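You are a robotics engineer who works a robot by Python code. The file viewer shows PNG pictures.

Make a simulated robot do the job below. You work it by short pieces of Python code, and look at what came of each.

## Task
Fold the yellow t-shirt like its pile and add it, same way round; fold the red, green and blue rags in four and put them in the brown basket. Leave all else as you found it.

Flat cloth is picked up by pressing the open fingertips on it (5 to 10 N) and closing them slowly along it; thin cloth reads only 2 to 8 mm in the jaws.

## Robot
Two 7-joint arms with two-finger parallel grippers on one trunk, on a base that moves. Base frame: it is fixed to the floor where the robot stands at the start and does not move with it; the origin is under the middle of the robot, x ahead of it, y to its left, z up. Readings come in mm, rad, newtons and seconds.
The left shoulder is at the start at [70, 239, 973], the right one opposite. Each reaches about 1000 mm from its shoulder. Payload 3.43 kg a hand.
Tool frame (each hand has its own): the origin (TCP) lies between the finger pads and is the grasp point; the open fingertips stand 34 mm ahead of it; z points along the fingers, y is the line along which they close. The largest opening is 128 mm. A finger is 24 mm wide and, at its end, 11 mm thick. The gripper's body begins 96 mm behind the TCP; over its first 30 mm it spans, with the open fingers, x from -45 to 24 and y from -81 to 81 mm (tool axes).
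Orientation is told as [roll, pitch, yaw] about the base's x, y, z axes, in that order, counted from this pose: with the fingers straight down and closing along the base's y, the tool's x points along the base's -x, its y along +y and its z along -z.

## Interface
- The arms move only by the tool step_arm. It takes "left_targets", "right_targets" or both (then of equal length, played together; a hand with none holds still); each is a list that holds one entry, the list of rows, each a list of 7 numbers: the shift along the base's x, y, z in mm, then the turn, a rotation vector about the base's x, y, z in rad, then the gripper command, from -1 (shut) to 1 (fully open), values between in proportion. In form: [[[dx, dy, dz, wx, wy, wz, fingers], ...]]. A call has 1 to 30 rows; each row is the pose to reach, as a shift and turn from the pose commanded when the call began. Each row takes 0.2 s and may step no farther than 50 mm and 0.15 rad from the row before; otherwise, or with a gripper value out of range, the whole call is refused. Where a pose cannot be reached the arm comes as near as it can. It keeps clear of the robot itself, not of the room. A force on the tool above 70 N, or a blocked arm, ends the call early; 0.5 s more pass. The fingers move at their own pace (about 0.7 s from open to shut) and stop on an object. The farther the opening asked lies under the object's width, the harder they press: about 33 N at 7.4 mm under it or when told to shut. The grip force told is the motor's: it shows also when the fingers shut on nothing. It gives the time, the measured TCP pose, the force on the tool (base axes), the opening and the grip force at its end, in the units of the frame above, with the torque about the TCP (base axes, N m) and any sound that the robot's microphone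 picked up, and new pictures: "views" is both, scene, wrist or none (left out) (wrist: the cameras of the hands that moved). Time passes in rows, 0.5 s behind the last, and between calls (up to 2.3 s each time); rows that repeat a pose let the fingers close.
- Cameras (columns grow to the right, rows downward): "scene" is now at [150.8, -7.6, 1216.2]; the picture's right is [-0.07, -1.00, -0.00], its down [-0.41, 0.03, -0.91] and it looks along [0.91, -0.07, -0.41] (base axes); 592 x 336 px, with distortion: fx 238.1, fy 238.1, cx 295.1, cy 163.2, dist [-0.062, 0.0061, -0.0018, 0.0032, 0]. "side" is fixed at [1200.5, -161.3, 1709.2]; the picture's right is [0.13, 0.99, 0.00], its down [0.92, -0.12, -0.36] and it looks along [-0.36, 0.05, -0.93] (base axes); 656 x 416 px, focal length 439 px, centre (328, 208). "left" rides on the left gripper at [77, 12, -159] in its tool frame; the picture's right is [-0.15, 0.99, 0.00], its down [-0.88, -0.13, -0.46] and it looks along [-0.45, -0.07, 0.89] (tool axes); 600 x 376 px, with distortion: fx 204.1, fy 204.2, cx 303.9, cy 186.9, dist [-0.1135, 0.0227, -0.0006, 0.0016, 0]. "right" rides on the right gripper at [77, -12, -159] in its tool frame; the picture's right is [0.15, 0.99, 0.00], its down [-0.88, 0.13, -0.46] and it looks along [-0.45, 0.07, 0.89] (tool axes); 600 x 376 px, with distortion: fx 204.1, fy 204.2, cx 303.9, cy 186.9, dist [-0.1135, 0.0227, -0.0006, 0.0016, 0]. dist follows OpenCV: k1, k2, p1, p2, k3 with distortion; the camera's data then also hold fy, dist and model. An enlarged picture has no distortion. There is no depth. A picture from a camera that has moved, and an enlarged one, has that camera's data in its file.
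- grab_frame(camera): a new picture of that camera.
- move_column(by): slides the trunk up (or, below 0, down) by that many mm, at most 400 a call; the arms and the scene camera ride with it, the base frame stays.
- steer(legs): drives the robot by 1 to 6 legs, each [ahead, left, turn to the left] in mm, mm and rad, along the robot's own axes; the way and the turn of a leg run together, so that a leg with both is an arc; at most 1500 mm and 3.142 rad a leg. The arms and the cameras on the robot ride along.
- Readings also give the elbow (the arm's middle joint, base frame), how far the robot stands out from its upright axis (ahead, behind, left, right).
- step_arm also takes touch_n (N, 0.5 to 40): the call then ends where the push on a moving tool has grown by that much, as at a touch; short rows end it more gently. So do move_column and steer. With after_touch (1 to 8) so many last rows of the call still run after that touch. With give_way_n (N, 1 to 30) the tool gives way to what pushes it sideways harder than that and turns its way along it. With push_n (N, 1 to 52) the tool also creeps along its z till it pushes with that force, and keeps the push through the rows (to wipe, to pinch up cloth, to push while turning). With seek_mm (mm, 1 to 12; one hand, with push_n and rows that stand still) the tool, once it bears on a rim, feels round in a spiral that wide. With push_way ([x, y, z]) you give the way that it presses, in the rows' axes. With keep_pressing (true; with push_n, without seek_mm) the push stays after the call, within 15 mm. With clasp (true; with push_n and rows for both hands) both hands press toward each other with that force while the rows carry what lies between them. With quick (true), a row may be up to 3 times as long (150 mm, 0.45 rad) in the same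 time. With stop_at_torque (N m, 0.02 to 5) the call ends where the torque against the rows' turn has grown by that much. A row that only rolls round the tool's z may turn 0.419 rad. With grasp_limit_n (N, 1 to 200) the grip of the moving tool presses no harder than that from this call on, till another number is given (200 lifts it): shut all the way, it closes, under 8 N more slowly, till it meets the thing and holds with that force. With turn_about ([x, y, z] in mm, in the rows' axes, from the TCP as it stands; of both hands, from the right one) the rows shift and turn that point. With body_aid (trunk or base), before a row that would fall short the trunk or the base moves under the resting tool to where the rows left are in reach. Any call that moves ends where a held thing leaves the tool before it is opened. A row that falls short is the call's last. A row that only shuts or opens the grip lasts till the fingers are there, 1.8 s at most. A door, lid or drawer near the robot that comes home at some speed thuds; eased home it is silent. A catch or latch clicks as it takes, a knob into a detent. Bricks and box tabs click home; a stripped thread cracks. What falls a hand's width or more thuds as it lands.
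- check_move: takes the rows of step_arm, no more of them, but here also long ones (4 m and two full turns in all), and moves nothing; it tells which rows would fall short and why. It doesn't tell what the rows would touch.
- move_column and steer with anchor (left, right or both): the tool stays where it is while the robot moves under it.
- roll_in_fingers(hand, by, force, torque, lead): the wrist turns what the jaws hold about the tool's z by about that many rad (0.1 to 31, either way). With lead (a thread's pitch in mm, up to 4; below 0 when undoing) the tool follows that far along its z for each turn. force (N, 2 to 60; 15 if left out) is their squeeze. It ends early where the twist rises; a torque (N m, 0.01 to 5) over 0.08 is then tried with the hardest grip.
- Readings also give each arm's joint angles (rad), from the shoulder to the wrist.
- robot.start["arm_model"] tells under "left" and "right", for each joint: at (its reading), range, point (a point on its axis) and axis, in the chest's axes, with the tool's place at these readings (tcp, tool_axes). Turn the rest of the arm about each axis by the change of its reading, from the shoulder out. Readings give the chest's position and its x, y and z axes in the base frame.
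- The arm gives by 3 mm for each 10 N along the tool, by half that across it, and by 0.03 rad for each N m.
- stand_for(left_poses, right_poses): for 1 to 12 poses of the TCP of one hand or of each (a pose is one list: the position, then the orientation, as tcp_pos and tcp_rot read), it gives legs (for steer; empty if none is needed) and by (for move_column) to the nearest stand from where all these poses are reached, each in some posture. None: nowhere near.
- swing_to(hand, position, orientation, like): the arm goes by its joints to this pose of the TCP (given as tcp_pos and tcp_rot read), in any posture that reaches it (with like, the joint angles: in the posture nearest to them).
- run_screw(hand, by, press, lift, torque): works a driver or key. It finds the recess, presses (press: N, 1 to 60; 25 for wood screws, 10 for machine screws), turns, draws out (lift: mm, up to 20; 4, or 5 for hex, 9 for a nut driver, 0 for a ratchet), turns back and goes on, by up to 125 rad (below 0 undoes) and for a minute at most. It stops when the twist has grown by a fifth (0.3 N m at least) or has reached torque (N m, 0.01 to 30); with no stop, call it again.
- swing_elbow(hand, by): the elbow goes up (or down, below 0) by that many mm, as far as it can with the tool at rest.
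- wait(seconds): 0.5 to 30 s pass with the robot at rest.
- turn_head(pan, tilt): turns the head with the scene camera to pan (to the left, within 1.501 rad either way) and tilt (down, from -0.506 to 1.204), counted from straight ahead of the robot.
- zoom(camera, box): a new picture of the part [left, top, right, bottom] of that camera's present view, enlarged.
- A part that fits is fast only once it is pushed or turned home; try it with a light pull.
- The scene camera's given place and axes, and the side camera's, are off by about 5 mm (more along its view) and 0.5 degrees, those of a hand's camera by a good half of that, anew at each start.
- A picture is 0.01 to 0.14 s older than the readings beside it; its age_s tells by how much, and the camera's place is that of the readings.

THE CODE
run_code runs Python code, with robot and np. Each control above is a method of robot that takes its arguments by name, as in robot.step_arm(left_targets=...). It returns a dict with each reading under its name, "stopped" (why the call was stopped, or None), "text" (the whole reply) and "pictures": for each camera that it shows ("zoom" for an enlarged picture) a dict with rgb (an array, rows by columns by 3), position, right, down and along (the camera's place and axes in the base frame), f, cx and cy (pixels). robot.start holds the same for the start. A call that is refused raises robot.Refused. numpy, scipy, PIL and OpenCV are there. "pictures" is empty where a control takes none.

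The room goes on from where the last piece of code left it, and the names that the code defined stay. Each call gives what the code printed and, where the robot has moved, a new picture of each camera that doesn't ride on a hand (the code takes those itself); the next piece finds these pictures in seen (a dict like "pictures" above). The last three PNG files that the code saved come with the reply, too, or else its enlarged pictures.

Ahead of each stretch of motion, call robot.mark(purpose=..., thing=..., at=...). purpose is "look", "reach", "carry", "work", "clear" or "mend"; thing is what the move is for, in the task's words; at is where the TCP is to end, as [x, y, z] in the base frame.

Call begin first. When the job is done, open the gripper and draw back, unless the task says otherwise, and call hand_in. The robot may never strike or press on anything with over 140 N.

Request:
begin()

```text
The code runs in /workdir/runs/start0.
t: 0.0
left_tcp_pos: [720.2, 207.7, 1004.8]
left_tcp_rot: [0.0, 0.002, 0.0]
left_contact_force: [0.0, 0.0, 0.0]
left_ft_torque: [0.0, 0.0, 0.0]
left_gripper_width: 127.8
left_grip_force: 0.1
left_joint angles: [2.135, 0.372, -1.963, 1.021, 2.1, -1.707, 0.581]
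left_elbow: [423.0, 367.0, 1182.0]
right_tcp_pos: [564.8, -264.7, 991.6]
right_tcp_rot: [-0.002, 0.0, -0.002]
right_contact_force: [0.0, 0.0, 0.0]
right_ft_torque: [0.0, 0.0, 0.0]
right_gripper_width: 127.8
right_grip_force: 0.1
right_joint angles: [2.253, 0.756, -1.868, 1.717, -1.07, 1.686, -2.222]
right_elbow: [335.0, -510.0, 1176.0]
trunk travel left (down, up): [-453.0, 487.0]
robot x, y, heading: [-0.6, -0.6, 0.004]
stands out: [770.0, 300.0, 450.0, 590.0]
chest position: [4.3, -0.5, 972.6]
chest axes: [[1.0, 0.0, -0.0044], [0.0, 1.0, 0.0005], [0.0044, -0.0005, 1.0]]
head pan, tilt: [-0.073, 0.417]
at 0 s; pictures: scene, side
```

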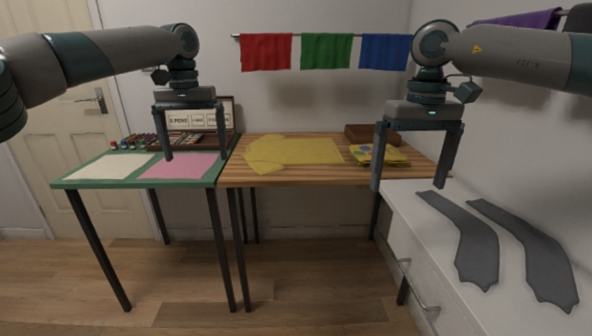

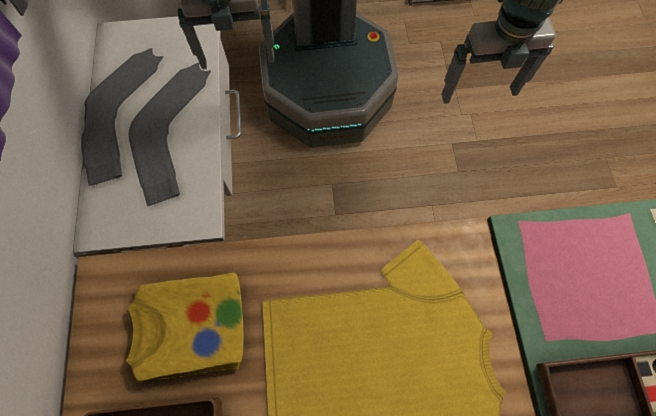

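```python
import numpy as np, cv2, os
from PIL import Image
print(robot.start.keys())
for k,v in robot.start.items():
    if k not in ('pictures','text'): print(k, v)
for k,p in robot.start['pictures'].items():
    print(k, {a:(b if a!='rgb' else b.shape) for a,b in p.items()})
z=robot.zoom(camera='scene', box=[220,100,450,210])
Image.fromarray(z['pictures']['zoom']['rgb']).save('z1.png')
z=robot.zoom(camera='scene', box=[220,10,450,110])
Image.fromarray(z['pictures']['zoom']['rgb']).save('z2.png')
z=robot.zoom(camera='side', box=[100,250,280,416])
Image.fromarray(z['pictures']['zoom']['rgb']).save('z3.png')
print(z['text'])
```

```text
dict_keys(['stopped', 'text', 't', 'left_tcp_pos', 'left_tcp_rot', 'left_contact_force', 'left_ft_torque', 'left_gripper_width', 'left_grip_force', 'left_joint angles', 'left_elbow', 'right_tcp_pos', 'right_tcp_rot', 'right_contact_force', 'right_ft_torque', 'right_gripper_width', 'right_grip_force', 'right_joint angles', 'right_elbow', 'trunk travel left (down, up)', 'robot x, y, heading', 'stands out', 'chest position', 'chest axes', 'head pan, tilt', 'pictures', 'arm_model'])
stopped None
t 0.0
left_tcp_pos [720.2, 207.7, 1004.8]
left_tcp_rot [0.0, 0.002, 0.0]
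left_contact_force [0.0, 0.0, 0.0]
left_ft_torque [0.0, 0.0, 0.0]
left_gripper_width 127.8
left_grip_force 0.1
left_joint angles [2.135, 0.372, -1.963, 1.021, 2.1, -1.707, 0.581]
left_elbow [423.0, 367.0, 1182.0]
right_tcp_pos [564.8, -264.7, 991.6]
right_tcp_rot [-0.002, 0.0, -0.002]
right_contact_force [0.0, 0.0, 0.0]
right_ft_torque [0.0, 0.0, 0.0]
right_gripper_width 127.8
right_grip_force 0.1
right_joint angles [2.253, 0.756, -1.868, 1.717, -1.07, 1.686, -2.222]
right_elbow [335.0, -510.0, 1176.0]
trunk travel left (down, up) [-453.0, 487.0]
robot x, y, heading [-0.6, -0.6, 0.004]
stands out [770.0, 300.0, 450.0, 590.0]
chest position [4.3, -0.5, 972.6]
chest axes [[1.0, 0.0, -0.0044], [0.0, 1.0, 0.0005], [0.0044, -0.0005, 1.0]]
head pan, tilt [-0.073, 0.417]
arm_model {'left': {'at': [2.13489, 0.37193, -1.9628, 1.02172, 2.09928, -1.70676, 0.58207], 'range': [[-1.15192, 2.96706], [-0.40143, 2.56563], [-2.56563, 2.56563], [0.03491, 2.51327], [-2.86234, 2.86234], [-2.00713, 2.00713], [-3.00197, 3.00197]], 'point': [[65.7, 163.8, 0.6], [65.7, 239.9, 0.5], [166.6, 286.7, 65.0], [418.0, 367.6, 210.7], [520.6, 333.7, 242.3], [709.8, 209.0, 274.7], [710.1, 209.0, 219.7]], 'axis': [[0.0, -1.0, 0.0005], [-0.5383, 0.0004, 0.8427], [-0.7851, -0.3637, -0.5013], [0.3805, 0.3555, -0.8537], [-0.8266, 0.5447, -0.1416], [-0.55, -0.8352, -0.0023], [-0.0063, 0.0014, 1.0]], 'slides': [False, False, False, False, False, False, False], 'tcp': [711.3, 208.7, 38.7], 'tool_axes': [[-1.0, 0.0003, -0.0063], [0.0003, 1.0, -0.0014], [0.0063, -0.0014, -1.0]]}, 'right': {'at': [2.2527, 0.75555, -1.86768, 1.71758, -1.06989, 1.68669, -2.22233], 'range': [[-1.15192, 2.96706], [-0.40143, 2.56563], [-2.56563, 2.56563], [0.03491, 2.51327], [-2.86234, 2.86234], [-2.00713, 2.00713], [-3.00197, 3.00197]],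 'point': [[65.7, -162.8, 0.7], [65.7, -239.0, 0.8], [138.1, -327.1, 60.1], [329.6, -509.9, 204.7], [416.0, -443.7, 233.3], [554.0, -263.2, 260.6], [554.5, -263.3, 205.6]], 'axis': [[0.0, -1.0, 0.0005], [0.6336, -0.0004, -0.7736], [0.5631, -0.6855, 0.4615], [-0.4507, 0.2134, 0.8668], [0.6029, 0.7889, 0.1193], [-0.7939, 0.608, -0.0084], [0.0089, -0.0022, -1.0]], 'slides': [False, False, False, False, False, False, False], 'tcp': [556.1, -263.7, 24.6], 'tool_axes': [[-1.0, 0.002, -0.0089], [0.002, 1.0, -0.0022], [0.0089, -0.0022, -1.0]]}}
scene {'position': array([ 150.8,   -7.6, 1216.2]), 'right': array([-7.280e-02, -9.973e-01, -2.000e-04]), 'down': array([-0.4078,  0.0299, -0.9126]), 'along': array([ 0.9102, -0.0664, -0.4089]), 'f': 238.1, 'cx': 295.1, 'cy': 163.2, 'fy': 238.1, 'dist': array([-0.062 ,  0.0061, -0.0018,  0.0032,  0.    ]), 'model': 'radial', 'age_s': 0.052, 'rgb': (336, 592, 3)}
right {'position': array([ 487.9, -276. , 1150. ]), 'right': array([-0.1437,  0.9896, -0.0014]), 'down': array([0.8813, 0.1287, 0.4548]), 'along': array([ 0.4503,  0.0641, -0.8906]), 'f': 204.1, 'cx': 303.9, 'cy': 186.9, 'fy': 204.2, 'dist': array([-0.1135,  0.0227, -0.0006,  0.0016,  0.    ]), 'model': 'radial', 'age_s': 0.047, 'rgb': (376, 600, 3)}
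left {'position': array([ 643.2,  217.9, 1164.2]), 'right': array([ 0.1472,  0.9891, -0.0014]), 'down': array([ 0.8819, -0.1306,  0.453 ]), 'along': array([ 0.4479, -0.068 , -0.8915]), 'f': 204.1, 'cx': 303.9, 'cy': 186.9, 'fy': 204.2, 'dist': array([-0.1135,  0.0227, -0.0006,  0.0016,  0.    ]), 'model': 'radial', 'age_s': 0.041, 'rgb': (376, 600, 3)}
side {'position': array([1200.5, -161.3, 1709.2]), 'right': array([0.1299, 0.9915, 0.    ]), 'down': array([ 0.9248, -0.1212, -0.3606]), 'along': array([-0.3575,  0.0468, -0.9327]), 'f': 438.6, 'cx': 328.0, 'cy': 208.0, 'age_s': 0.024, 'rgb': (416, 656, 3)}
2.51 times; it has an f, cx and cy of its own
at 0 s; pictures: z1.png, z2.png, z3.png
```

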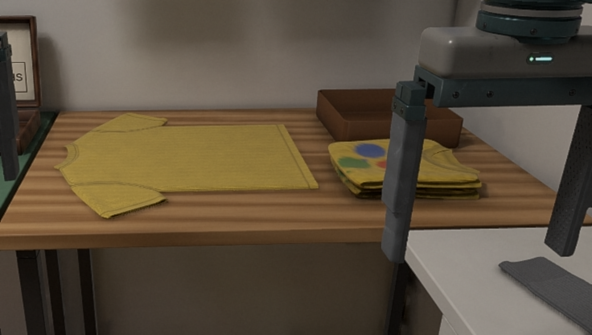

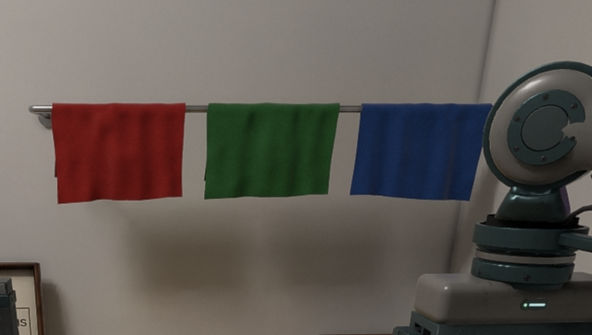

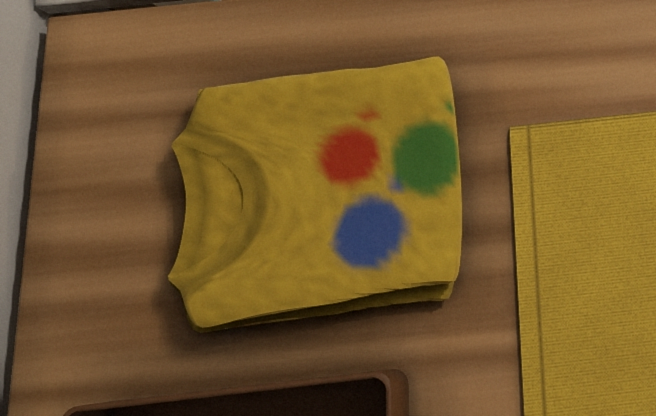

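```python
S=robot.start['pictures']
def save(p,name,scale=1):
    im=Image.fromarray(p['rgb'])
    if scale!=1: im=im.resize((int(im.width*scale),int(im.height*scale)),Image.LANCZOS)
    im.save(name)
save(S['left'],'l.png',1.5); save(S['right'],'r.png',1.5)
z=robot.zoom(camera='side', box=[240,220,560,416]); save(z['pictures']['zoom'],'z3.png',1.5)
```

```text
at 0 s; pictures: l.png, r.png, z3.png
```

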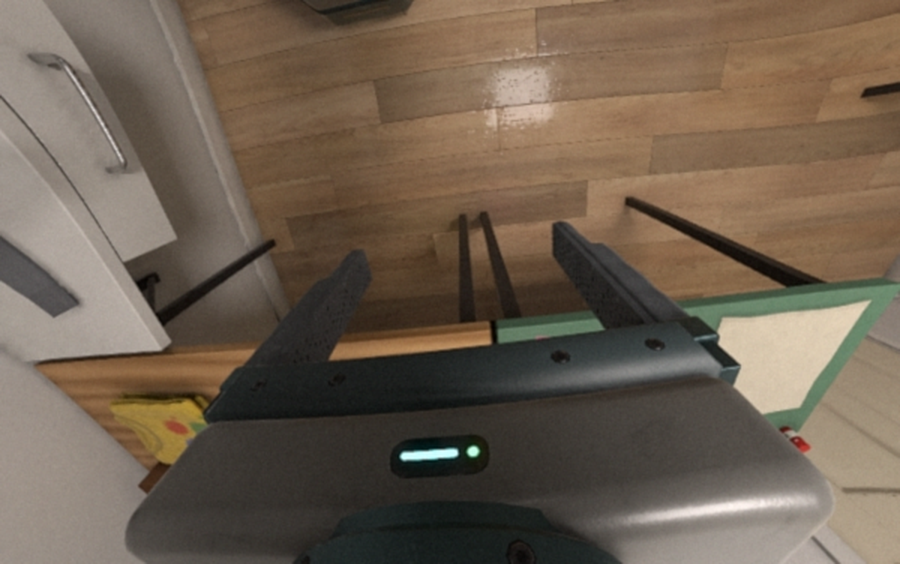

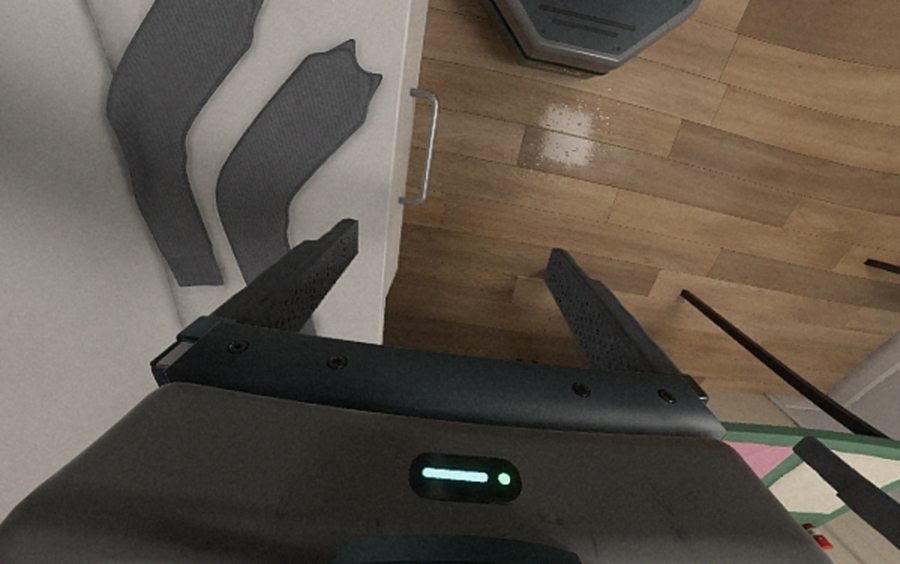

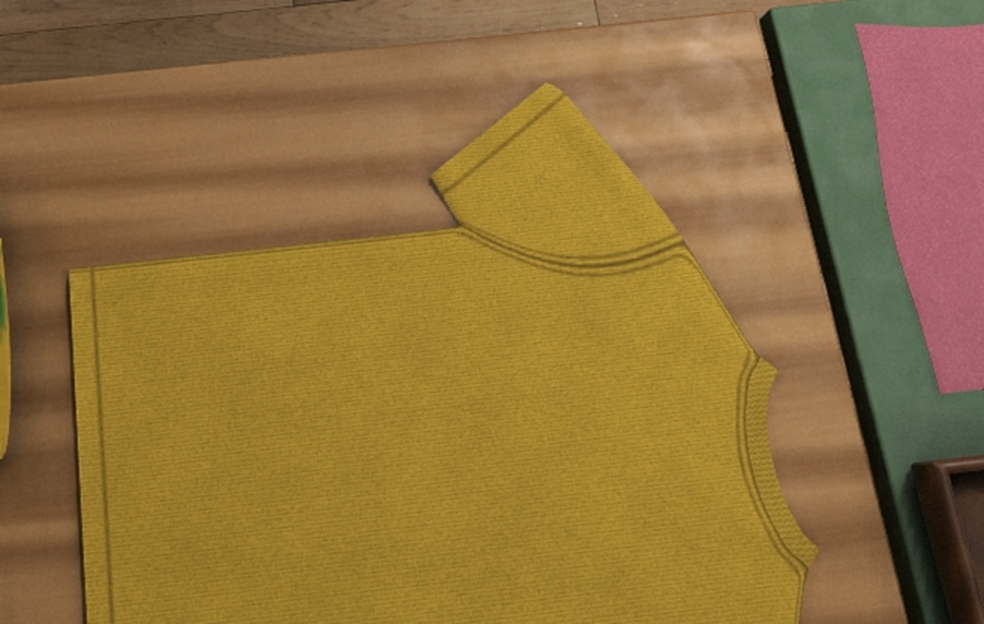

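```python
def ray(p,u,v):
    fx=p['f']; fy=p.get('fy',fx)
    if 'dist' in p and p['dist'] is not None:
        K=np.array([[fx,0,p['cx']],[0,fy,p['cy']],[0,0,1.]])
        x,y=cv2.undistortPointsIter(np.array([[[u,v]]],float),K,np.array(p['dist'],float),None,None,(cv2.TERM_CRITERIA_COUNT|cv2.TERM_CRITERIA_EPS,100,1e-9))[0,0]
    else:
        x=(u-p['cx'])/fx; y=(v-p['cy'])/fy
    d=np.array(p['along'])+x*np.array(p['right'])+y*np.array(p['down'])
    return np.array(p['position'],float), d/np.linalg.norm(d)
def onz(p,u,v,z):
    o,d=ray(p,u,v); return o+d*(z-o[2])/d[2]
def onx(p,u,v,x):
    o,d=ray(p,u,v); return o+d*(x-o[0])/d[0]
def tri(*obs):
    A=np.zeros((3,3));b=np.zeros(3);R=[]
    for p,u,v in obs:
        o,d=ray(p,u,v);M=np.eye(3)-np.outer(d,d);A+=M;b+=M@o;R.append((o,M))
    X=np.linalg.solve(A,b)
    return X,[round(float(np.linalg.norm(M@(X-o))),1) for o,M in R]
def proj(p,X):
    X=np.asarray(X,float); d=X-np.array(p['position'])
    zc=d@np.array(p['along']); x=d@np.array(p['right'])/zc; y=d@np.array(p['down'])/zc
    if 'dist' in p and p['dist'] is not None:
        k1,k2,p1,p2,k3=p['dist']; r2=x*x+y*y; c=1+k1*r2+k2*r2*r2+k3*r2**3
        x,y=x*c+2*p1*x*y+p2*(r2+2*x*x), y*c+p1*(r2+2*y*y)+2*p2*x*y
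    u=p['cx']+p['f']*x; v=p['cy']+p.get('fy',p['f'])*y
    u=np.where(zc>1,u,-1e4); 
    return np.stack([u,v],-1)
def Z(cam,box,name=None,scale=1):
    p=robot.zoom(camera=cam,box=box)['pictures']['zoom']
    if name: save(p,name,scale)
    return p
def ortho(p,z,x0,x1,y0,y1,name=None,s=1.2,grid=50,marks=()):
    # top view: up=+x, left=+y
    xs=x1-np.arange(int((x1-x0)*s))/s; ys=y1-np.arange(int((y1-y0)*s))/s
    XX,YY=np.meshgrid(xs,ys,indexing='ij')
    uv=proj(p,np.stack([XX,YY,np.full_like(XX,z)],-1)).astype(np.float32)
    im=cv2.remap(p['rgb'],uv[...,0],uv[...,1],cv2.INTER_CUBIC)
    raw=im.copy()
    if grid:
        ov=im.copy()
        for x in range(int(np.ceil(x0/grid))*grid,int(x1)+1,grid):
            r=int(round((x1-x)*s)); cv2.line(ov,(0,r),(im.shape[1],r),(255,255,255),1)
        for y in range(int(np.ceil(y0/grid))*grid,int(y1)+1,grid):
            c=int(round((y1-y)*s)); cv2.line(ov,(c,0),(c,im.shape[0]),(255,255,255),1)
        im=cv2.addWeighted(ov,0.25,im,0.75,0)
        for x in range(int(np.ceil(x0/grid))*grid,int(x1)+1,grid):
            cv2.putText(im,str(x),(2,int((x1-x)*s)-2),0,0.38,(0,255,255),1)
        for y in range(int(np.ceil(y0/grid))*grid,int(y1)+1,grid):
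            cv2.putText(im,str(y),(int((y1-y)*s)+2,12),0,0.38,(0,255,255),1)
    for m in marks:
        cv2.circle(im,(int(round((y1-m[1])*s)),int(round((x1-m[0])*s))),3,(255,0,255),-1)
    if name: Image.fromarray(im).save(name)
    return raw
a=Z('scene',[235,125,335,182],'a.png',1.5)
b=Z('scene',[335,118,435,175],'b.png',1.5)
print({k:v for k,v in a.items() if k!='rgb'},a['rgb'].shape)
```

```text
{'position': array([ 150.8,   -7.5, 1216.2]), 'right': array([-7.280e-02, -9.973e-01, -2.000e-04]), 'down': array([-0.4078,  0.0299, -0.9126]), 'along': array([ 0.9102, -0.0664, -0.4089]), 'f': 1387.5, 'cx': 356.1, 'cy': 223.9, 'age_s': 0.035} (335, 592, 3)
at 0 s; pictures: a.png, b.png
```

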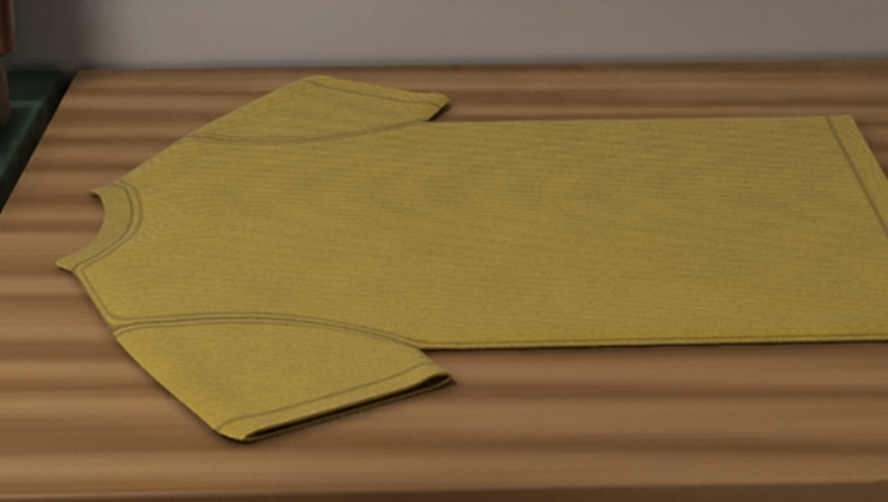

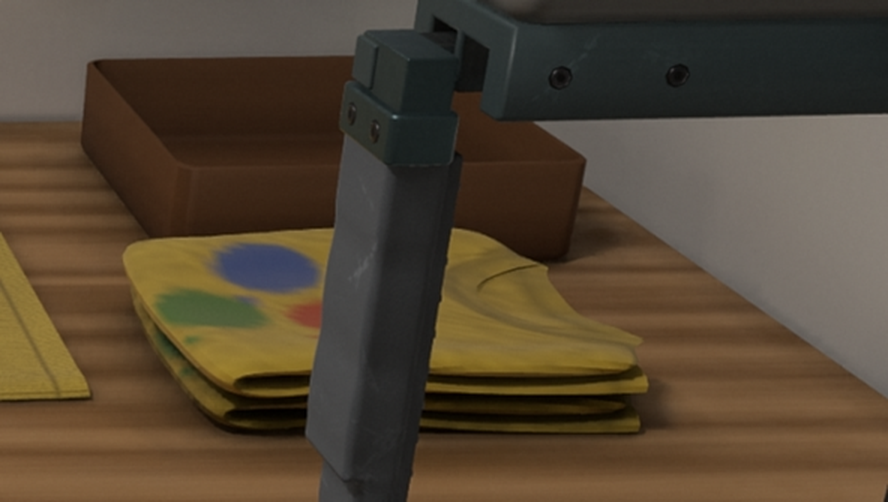

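```python
c=Z('side',[240,220,560,416])
s=1.5
pts={'sleeve tip':((240,441),(548,84)),'sleeve under':((454,382),(430,180)),'armpit':((422,348),(460,228)),'collar near':((56,264),(777,371)),'collar far':((91,192),(818,550))}
for k,(pa,pc) in pts.items():
    print(k,tri((a,pa[0]/s,pa[1]/s),(c,pc[0]/s,pc[1]/s)))
print('hem',tri((b,90/s,397/s),(c,69/s,269/s)))
d=Z('side',[100,250,280,416])
print('pile collar near',tri((b,642/s,341/s),(d,172,147)))
print('pile collar far',tri((b,547/s,265/s),(d,168,277)))
print('basket corner',tri((b,180/s,166/s),(d,405,372)))
ortho(S['side'],750,700,1400,-750,350,'o1.png',s=1.0)
ortho(S['scene'],750,800,1600,-750,350,'o2.png',s=1.0);
```

```text
sleeve tip (array([954.64164346,  62.76495328, 810.38815658]), [2.4, 2.4])
sleeve under (array([1010.14790049,  -30.49531055,  808.76481271]), [3.0, 3.0])
armpit (array([1045.2096474 ,  -16.63419465,  810.44105983]), [3.2, 3.2])
collar near (array([1162.79060195,  168.92161659,  811.30107096]), [2.7, 2.7])
collar far (array([1269.22538805,  164.6142568 ,  811.99780155]), [3.6, 3.6])
hem (array([1037.66247877, -277.92956534,  810.41150542]), [3.6, 3.6])
pile collar near (array([1022.79919575, -538.77327076,  836.68573415]), [4.7, 4.7])
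pile collar far (array([1120.06256515, -537.91463467,  839.15234635]), [5.1, 5.1])
basket corner (array([1207.57478222, -362.32222575,  869.20541221]), [9.6, 9.6])
at 0 s; pictures: o1.png, o2.png
```

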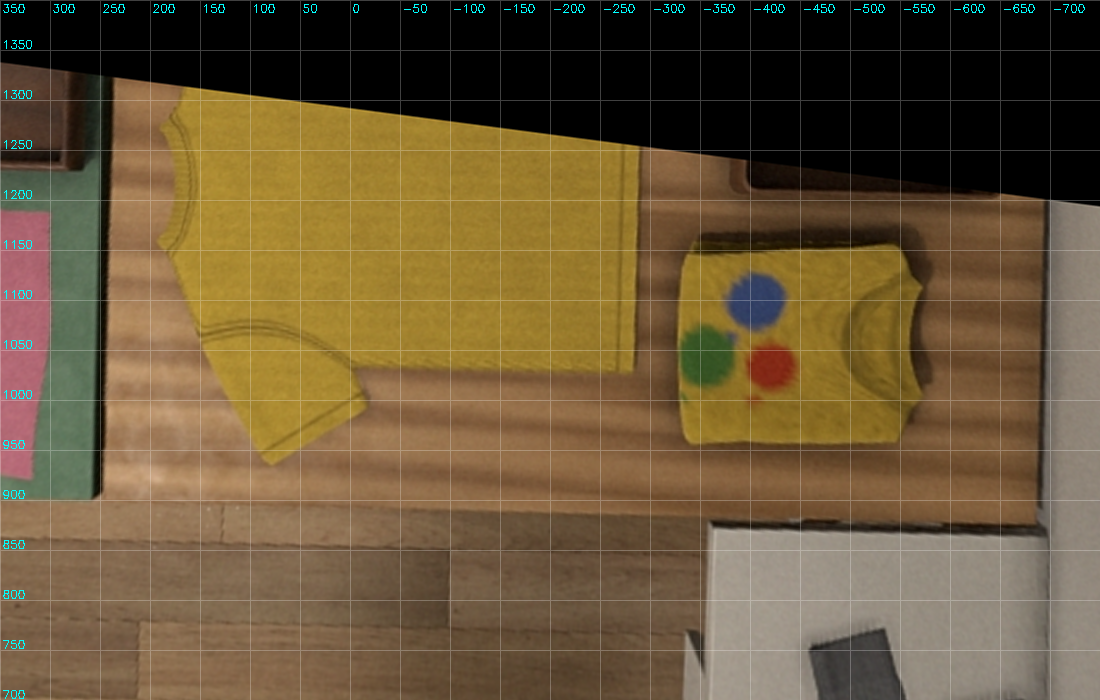

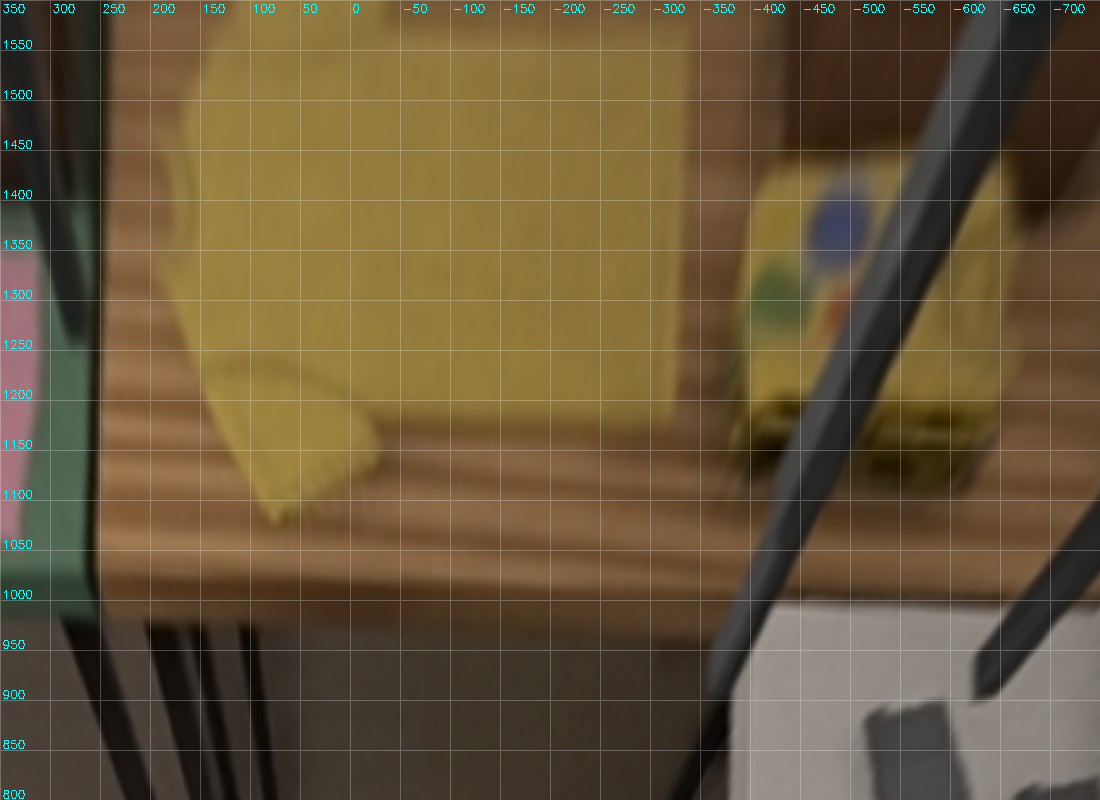

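```python
ortho(S['side'],808,800,1400,-750,350,'o1.png',s=1.1)
e=Z('scene',[210,100,460,200])
ortho(e,808,800,1650,-750,350,'o2.png',s=1.1);
for k,(u,v) in {'far sleeve tip':(318,77),'far sleeve under':(450,100),'far armpit':(428,121),'far hem':(852,116),'table far left':(78,70),'table far':(880,60)}.items():
    print(k,onz(a,u/1.5,v/1.5,808).round())
f=Z('scene',[222,20,322,80],'f.png',1.5)
```

```text
far sleeve tip [1489.   39.  808.]
far sleeve under [1433.  -47.  808.]
far armpit [1391.  -32.  808.]
far hem [1381. -297.  808.]
table far left [1517.  200.  808.]
table far [1500. -342.  808.]
at 0 s; pictures: o1.png, o2.png, f.png
```

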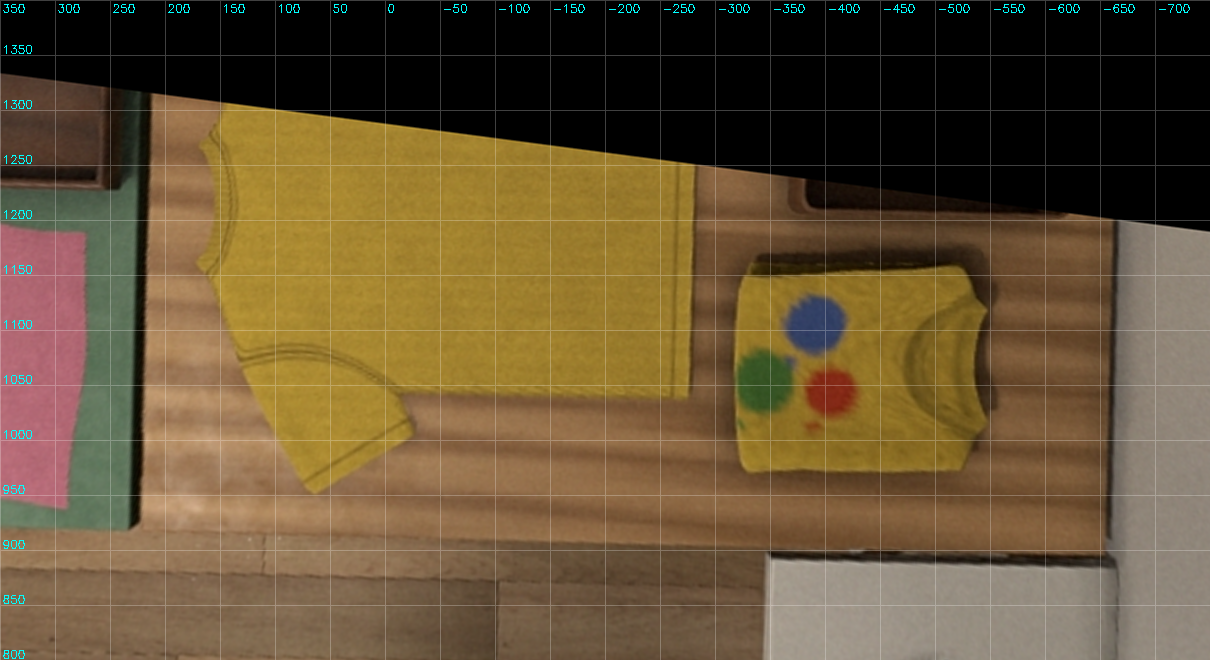

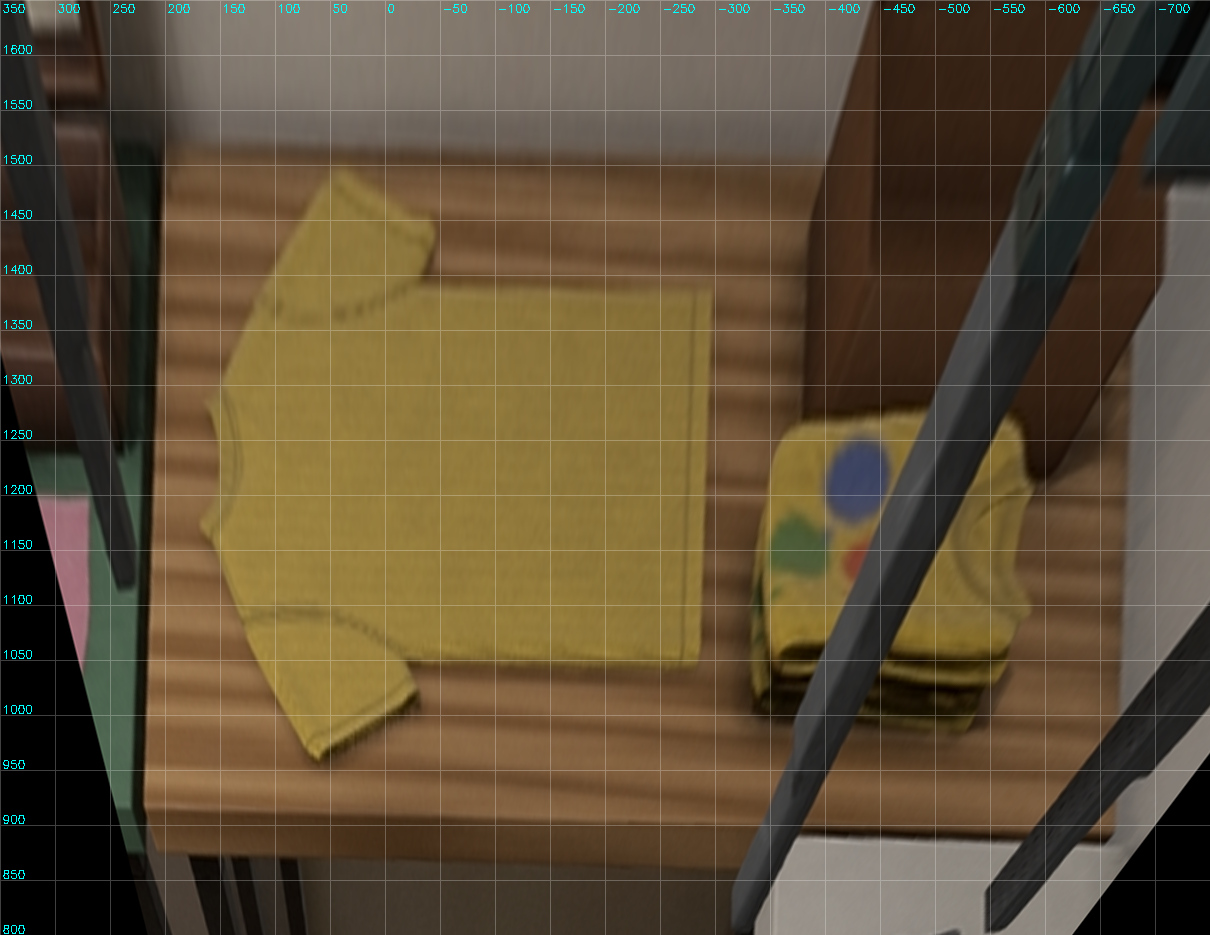

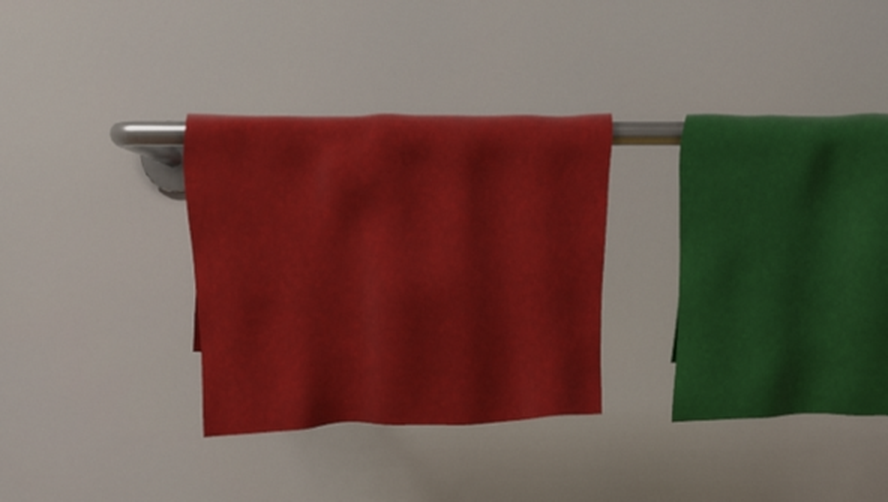

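```python
g=Z('side',[190,0,430,160],'g.png',1.5)
h=Z('scene',[150,160,500,336],'h.png',1.7)
i=Z('right',[180,0,500,260],'i.png',1.7)
for k,(u,v) in {'wood leg near-left':(248,311),'green leg':(232,311),'wood far-left':(257,243),'wood near-right':(400,305)}.items():
    print(k,onz(S['scene'],u,v,0).round())
```

```text
wood leg near-left [963. 185.   0.]
green leg [967. 271.   0.]
wood far-left [1478.  171.    0.]
wood near-right [ 933. -634.    0.]
at 0 s; pictures: g.png, h.png, i.png
```

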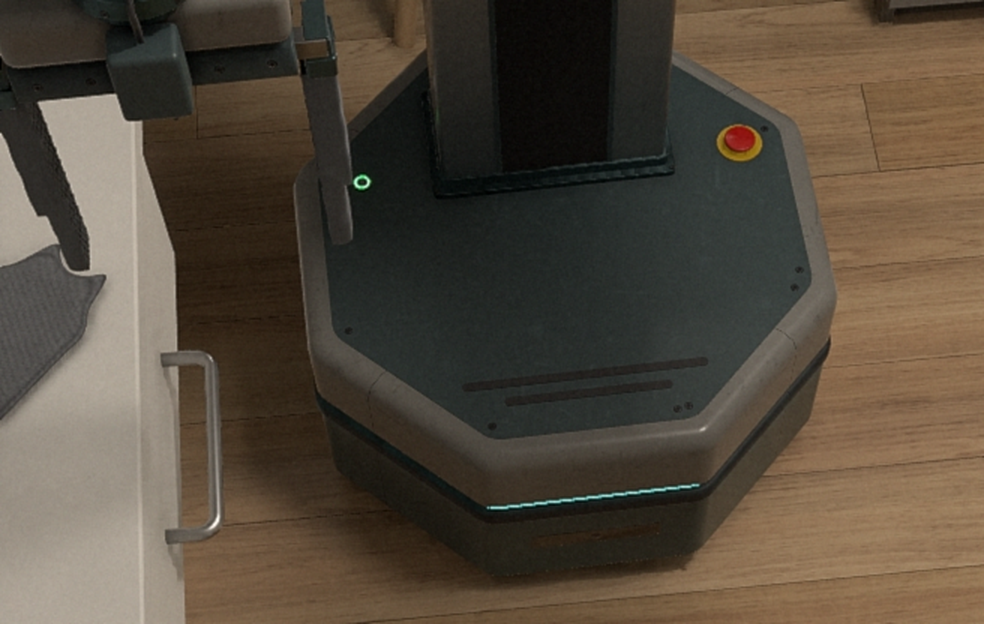

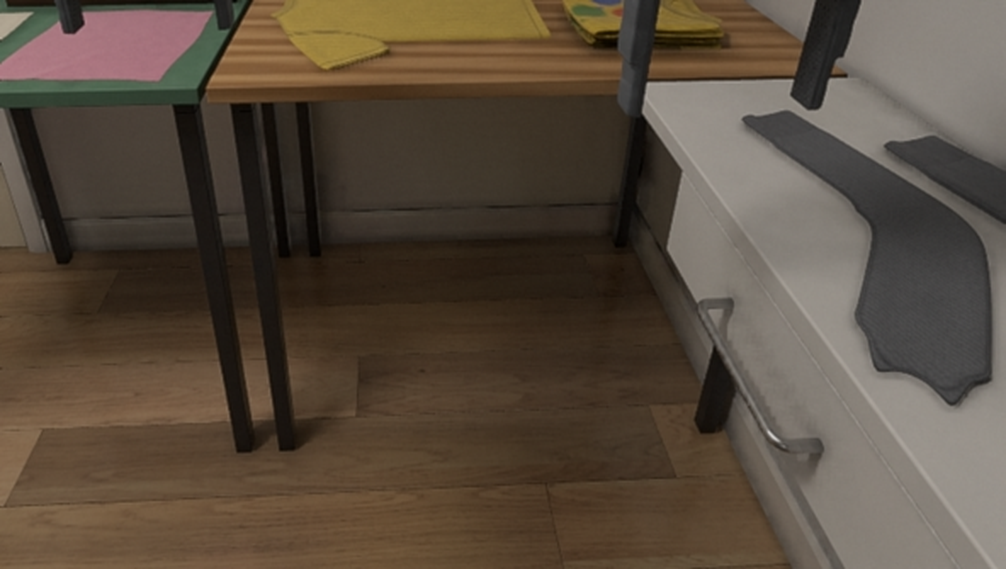

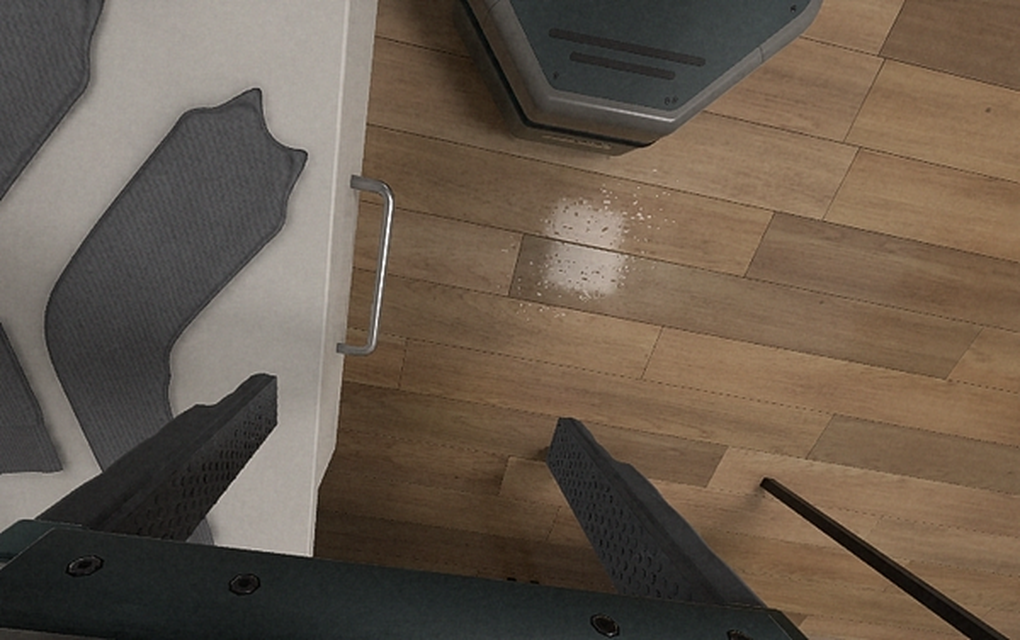

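```python
g=Z('side',[0,0,160,220],'g.png',1.5)
h=Z('scene',[430,0,592,130],'h.png',1.7)
print(g['rgb'].shape,h['rgb'].shape)
for k,(u,v) in {'wall base far':(310,238),'wall base far2':(360,236)}.items():
    print(k,onz(S['scene'],u,v,0).round())
for X in (1400,1430,1460):
    print(X,[onx(f,u/1.5,v/1.5,X).round() for u,v in ((187,114),(612,114),(204,436),(601,413),(193,350))])
```

```text
(416, 656, 3) (335, 592, 3)
wall base far [1504. -216.    0.]
wall base far2 [1496. -590.    0.]
1400 [array([1400.,  160., 1324.]), array([1400.,  -85., 1326.]), array([1400.,  166., 1151.]), array([1400.,  -77., 1164.]), array([1400.,  168., 1200.])]
1430 [array([1430.,  164., 1327.]), array([1430.,  -87., 1328.]), array([1430.,  170., 1150.]), array([1430.,  -79., 1162.]), array([1430.,  172., 1199.])]
1460 [array([1460.,  168., 1329.]), array([1460.,  -89., 1331.]), array([1460.,  174., 1148.]), array([1460.,  -81., 1161.]), array([1460.,  177., 1199.])]
at 0 s; pictures: g.png, h.png
```

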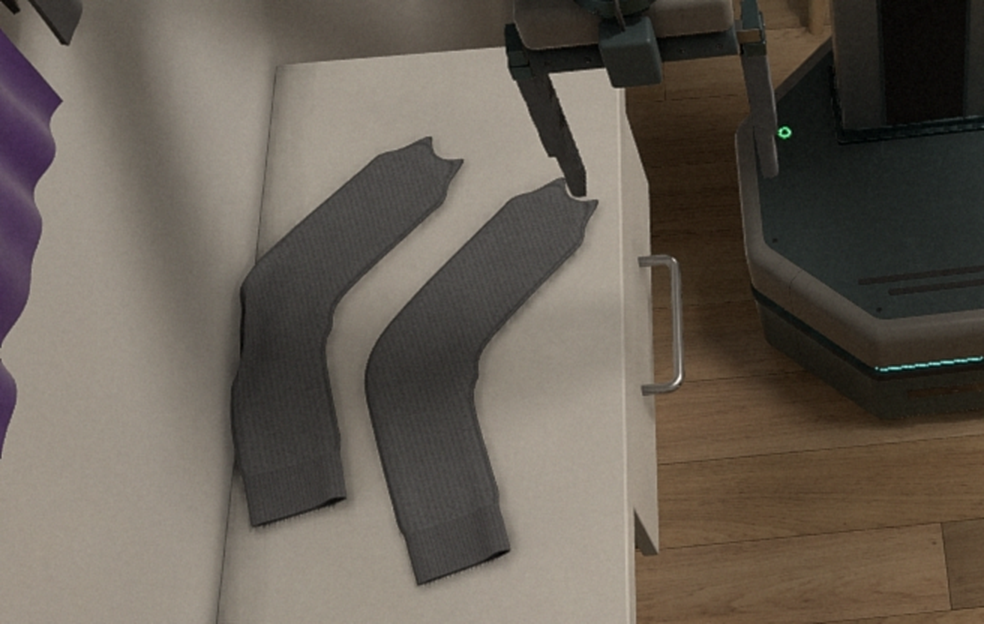

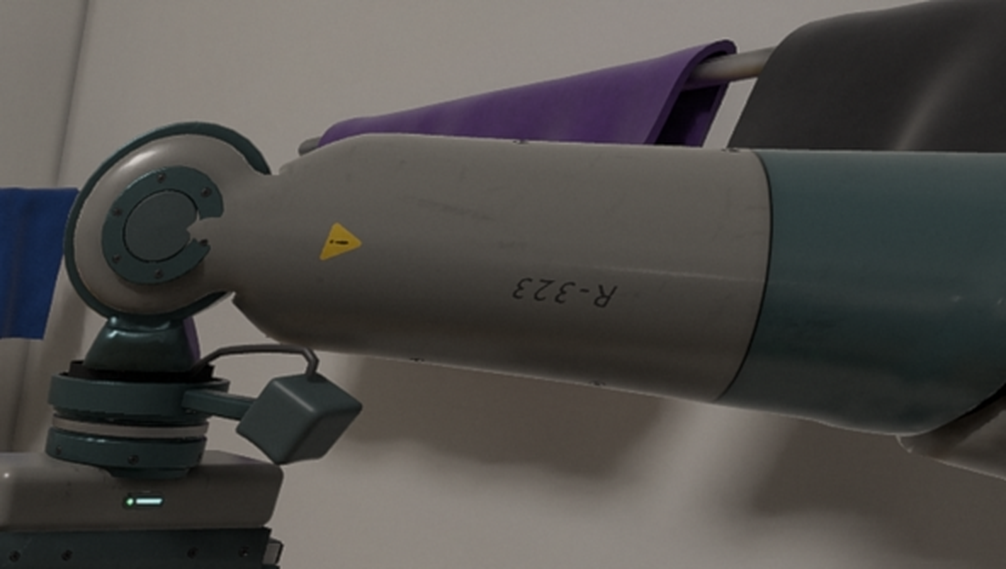

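```python
def ony(p,u,v,y):
    o,d=ray(p,u,v); return o+d*(y-o[1])/d[1]
for Y in (-560,-580,-600):
    print(Y,'side',[ony(g,u/1.5,v/1.5,Y).round() for u,v in ((62,100),(15,410),(70,42))],'scene',[ony(h,u/1.7,v/1.7,Y).round() for u,v in ((725,42),(330,125),(760,60),(188,345))])
print('wall',[onz(g,u/1.5,v/1.5,810).round() for u,v in ((277,66),(218,620))])
from scipy.spatial.transform import Rotation as Rot
AM=robot.start['arm_model']
R0=np.array([[-1,0,0],[0,1,0],[0,0,-1.]])
def Rtool(rpy): return Rot.from_euler('xyz',rpy).as_matrix()@R0
def rpy_of(R): return Rot.from_matrix(R@R0.T).as_euler('xyz')
def fk(hand,q):
    m=AM[hand]; R=np.eye(3); t=np.zeros(3); P=[];A=[]
    for i in range(7):
        p=np.array(m['point'][i]); a=np.array(m['axis'][i]); a=a/np.linalg.norm(a)
        P.append(R@p+t); A.append(R@a)
        Ri=Rot.from_rotvec(a*(q[i]-m['at'][i])).as_matrix()
        t=R@(p-Ri@p)+t; R=R@Ri
    return R@np.array(m['tcp'])+t, R@np.array(m['tool_axes']).T, np.array(P), np.array(A)
def ik(hand,p,Rt,q0,it=80):
    m=AM[hand]; q=np.array(q0,float); rg=np.array(m['range'])
    for k in range(it):
        x,R,P,A=fk(hand,q)
        e=np.r_[(p-x)/300,Rot.from_matrix(Rt@R.T).as_rotvec()]
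        if np.linalg.norm(e)<1e-3: break
        J=np.r_[np.cross(A,x-P).T/300,A.T]
        dq=J.T@np.linalg.solve(J@J.T+1e-3*np.eye(6),e)
        n=np.abs(dq).max()
        if n>0.2: dq*=0.2/n
        q=np.clip(q+dq,rg[:,0]+0.02,rg[:,1]-0.02)
    return q,np.linalg.norm(e[:3])*300,np.linalg.norm(e[3:]),P[3]
for hnd in ('left','right'):
    q=np.array(AM[hnd]['at']);
    for q4 in (0.05,0.2,0.4,0.6,1.0):
        q[3]=q4; x,R,P,A=fk(hnd,q); print(hnd,q4,np.linalg.norm(P[5]-P[1]).round())
print(fk('left',AM['left']['at'])[1])
```

```text
-560 side [array([ 658., -560., 1182.]), array([ 849., -560., 1181.]), array([ 619., -560., 1182.])] scene [array([ 625., -560., 1320.]), array([ 858., -560., 1319.]), array([ 607., -560., 1310.]), array([ 952., -560., 1171.])]
-580 side [array([ 631., -580., 1155.]), array([ 831., -580., 1155.]), array([ 589., -580., 1156.])] scene [array([ 642., -580., 1324.]), array([ 883., -580., 1323.]), array([ 624., -580., 1313.]), array([ 981., -580., 1169.])]
-600 side [array([ 604., -600., 1129.]), array([ 813., -600., 1128.]), array([ 560., -600., 1129.])] scene [array([ 659., -600., 1327.]), array([ 909., -600., 1326.]), array([ 640., -600., 1316.]), array([1010., -600., 1168.])]
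wall [array([ 262., -648.,  810.]), array([ 809., -662.,  810.])]
left 0.05 766.0
left 0.2 768.0
left 0.4 763.0
left 0.6 751.0
left 1.0 704.0
right 0.05 766.0
right 0.2 768.0
right 0.4 763.0
right 0.6 751.0
right 1.0 704.0
[[-1.0e+00  3.0e-04  6.3e-03]
 [ 3.0e-04  1.0e+00 -1.4e-03]
 [-6.3e-03 -1.4e-03 -1.0e+00]]
at 0 s; pictures: none, as the robot has not moved
```

```python
ST=dict(robot.start)
def upd(r,show=True):
    global ST
    for k,v in r.items():
        if k not in('pictures',): ST[k]=v
    if show:
        print('t',r.get('t'),'stopped:',r.get('stopped'))
        for h_ in ('left','right'):
            if h_+'_tcp_pos' in r:
                print(' ',h_,r[h_+'_tcp_pos'],r[h_+'_tcp_rot'],'F',r.get(h_+'_contact_force'),'w',r.get(h_+'_gripper_width'),'g',r.get(h_+'_grip_force'),'elb',r.get(h_+'_elbow'),'q',r.get(h_+'_joint angles'))
        extra=[l for l in r['text'].split('\n') if not l.startswith(('left_','right_','t:','chest axes','head pan','trunk travel'))]
        print('  ',' | '.join(extra))
    return r
robot.mark(purpose='reach',thing='yellow t-shirt',at=[1165,-205,1140])
r=upd(robot.swing_elbow(hand='right',by=130))
r=upd(robot.move_column(by=150))
```

```text
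t 2.0 stopped: None
  left [720.1, 207.8, 1004.9] [0.0, 0.004, 0.0] F [-0.3, -0.4, -0.3] w 127.8 g 0.1 elb [423.0, 366.0, 1181.0] q [2.135, 0.37, -1.963, 1.018, 2.1, -1.709, 0.581]
  right [565.1, -264.7, 991.5] [0.0, 0.002, -0.002] F [-0.1, 0.3, -0.2] w 127.8 g 0.1 elb [279.0, -442.0, 1289.0] q [2.628, 0.538, -2.517, 1.714, -0.735, 1.323, -2.51]
   robot x, y, heading: [-0.6, -0.6, 0.004] | stands out: [780.0, 300.0, 450.0, 530.0] | chest position: [4.2, -0.5, 972.1]
t 4.5 stopped: None
  left [720.8, 208.1, 1153.8] [0.0, 0.004, 0.0] F [-0.8, -0.6, -0.9] w 127.8 g 0.1 elb [423.0, 367.0, 1331.0] q [2.133, 0.372, -1.963, 1.021, 2.1, -1.707, 0.581]
  right [564.9, -265.0, 1141.0] [-0.002, 0.002, -0.002] F [0.4, 0.5, 0.3] w 127.8 g 0.1 elb [277.0, -440.0, 1442.0] q [2.637, 0.531, -2.532, 1.719, -0.726, 1.312, -2.519]
   robot x, y, heading: [-0.6, -0.6, 0.004] | stands out: [780.0, 300.0, 450.0, 530.0] | chest position: [5.0, -0.3, 1122.4]
at 4 s; pictures: scene, side
```

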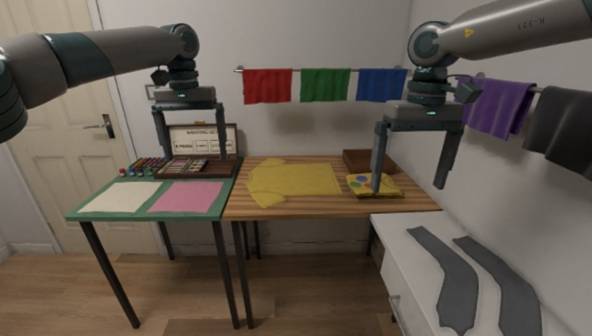

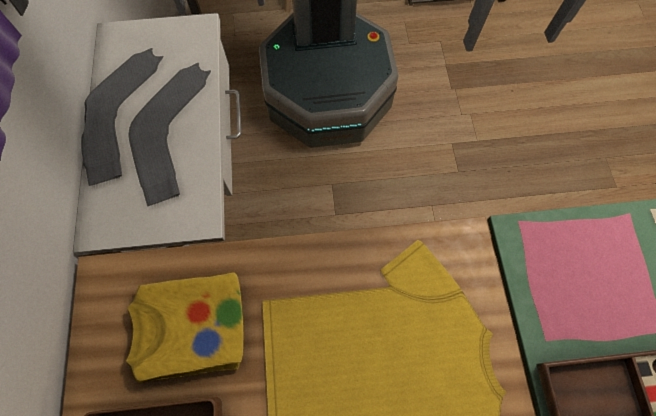

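```python
f2=Z('scene',[226,58,326,115],'f2.png',1.5)
f3=Z('scene',[320,58,420,115],'f3.png',1.5)
b2=Z('scene',[330,145,430,202],'b2.png',1.5)
SC2=seen['scene']
```

```text
at 4 s; pictures: f2.png, f3.png, b2.png
```

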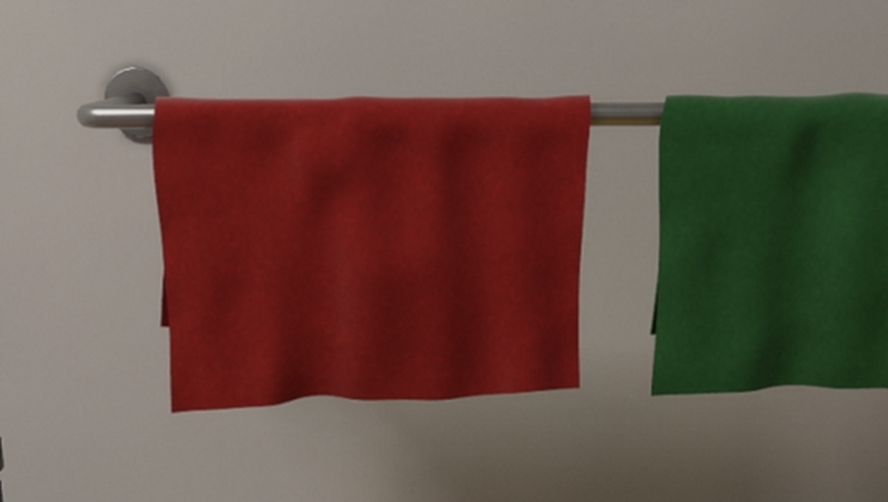

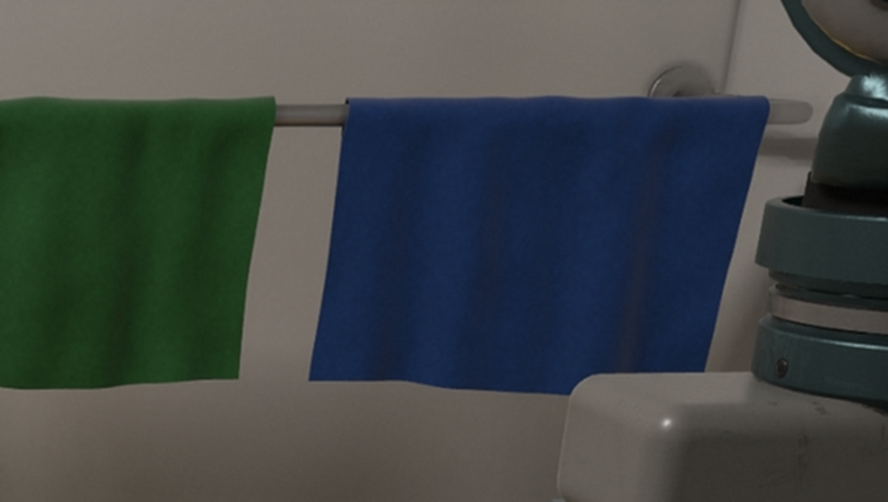

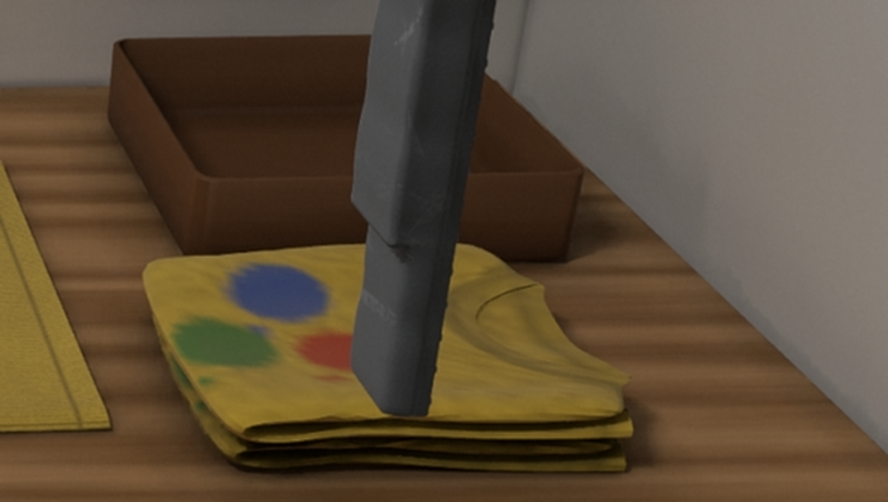

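```python
for k,(pa,pb) in {'red bl':((204,436),(172,412)),'red br':((601,413),(579,387)),'red back bl':((193,350),(161,326)),'green bl':((673,421),(652,395)),'rail left':((111,133),(78,115)),'rail r':((612,133),(589,114))}.items():
    print(k,tri((f,pa[0]/1.5,pa[1]/1.5),(f2,pb[0]/1.5,pb[1]/1.5)))
```

```text
red bl (array([1331.95220761,  156.39224151, 1154.94165935]), [0.3, 0.3])
red br (array([1327.28723654,  -73.60160402, 1166.7656483 ]), [0.3, 0.3])
red back bl (array([1343.34789234,  159.91749245, 1200.49895082]), [0.3, 0.3])
green bl (array([1323.33342702, -115.12333614, 1162.46035215]), [0.1, 0.1])
rail left (array([1350.22184114,  195.19414918, 1310.5254871 ]), [0.2, 0.2])
rail r (array([1334.50098145,  -80.82672264, 1310.82635782]), [0.1, 0.1])
at 4 s; pictures: none, as the robot has not moved
```

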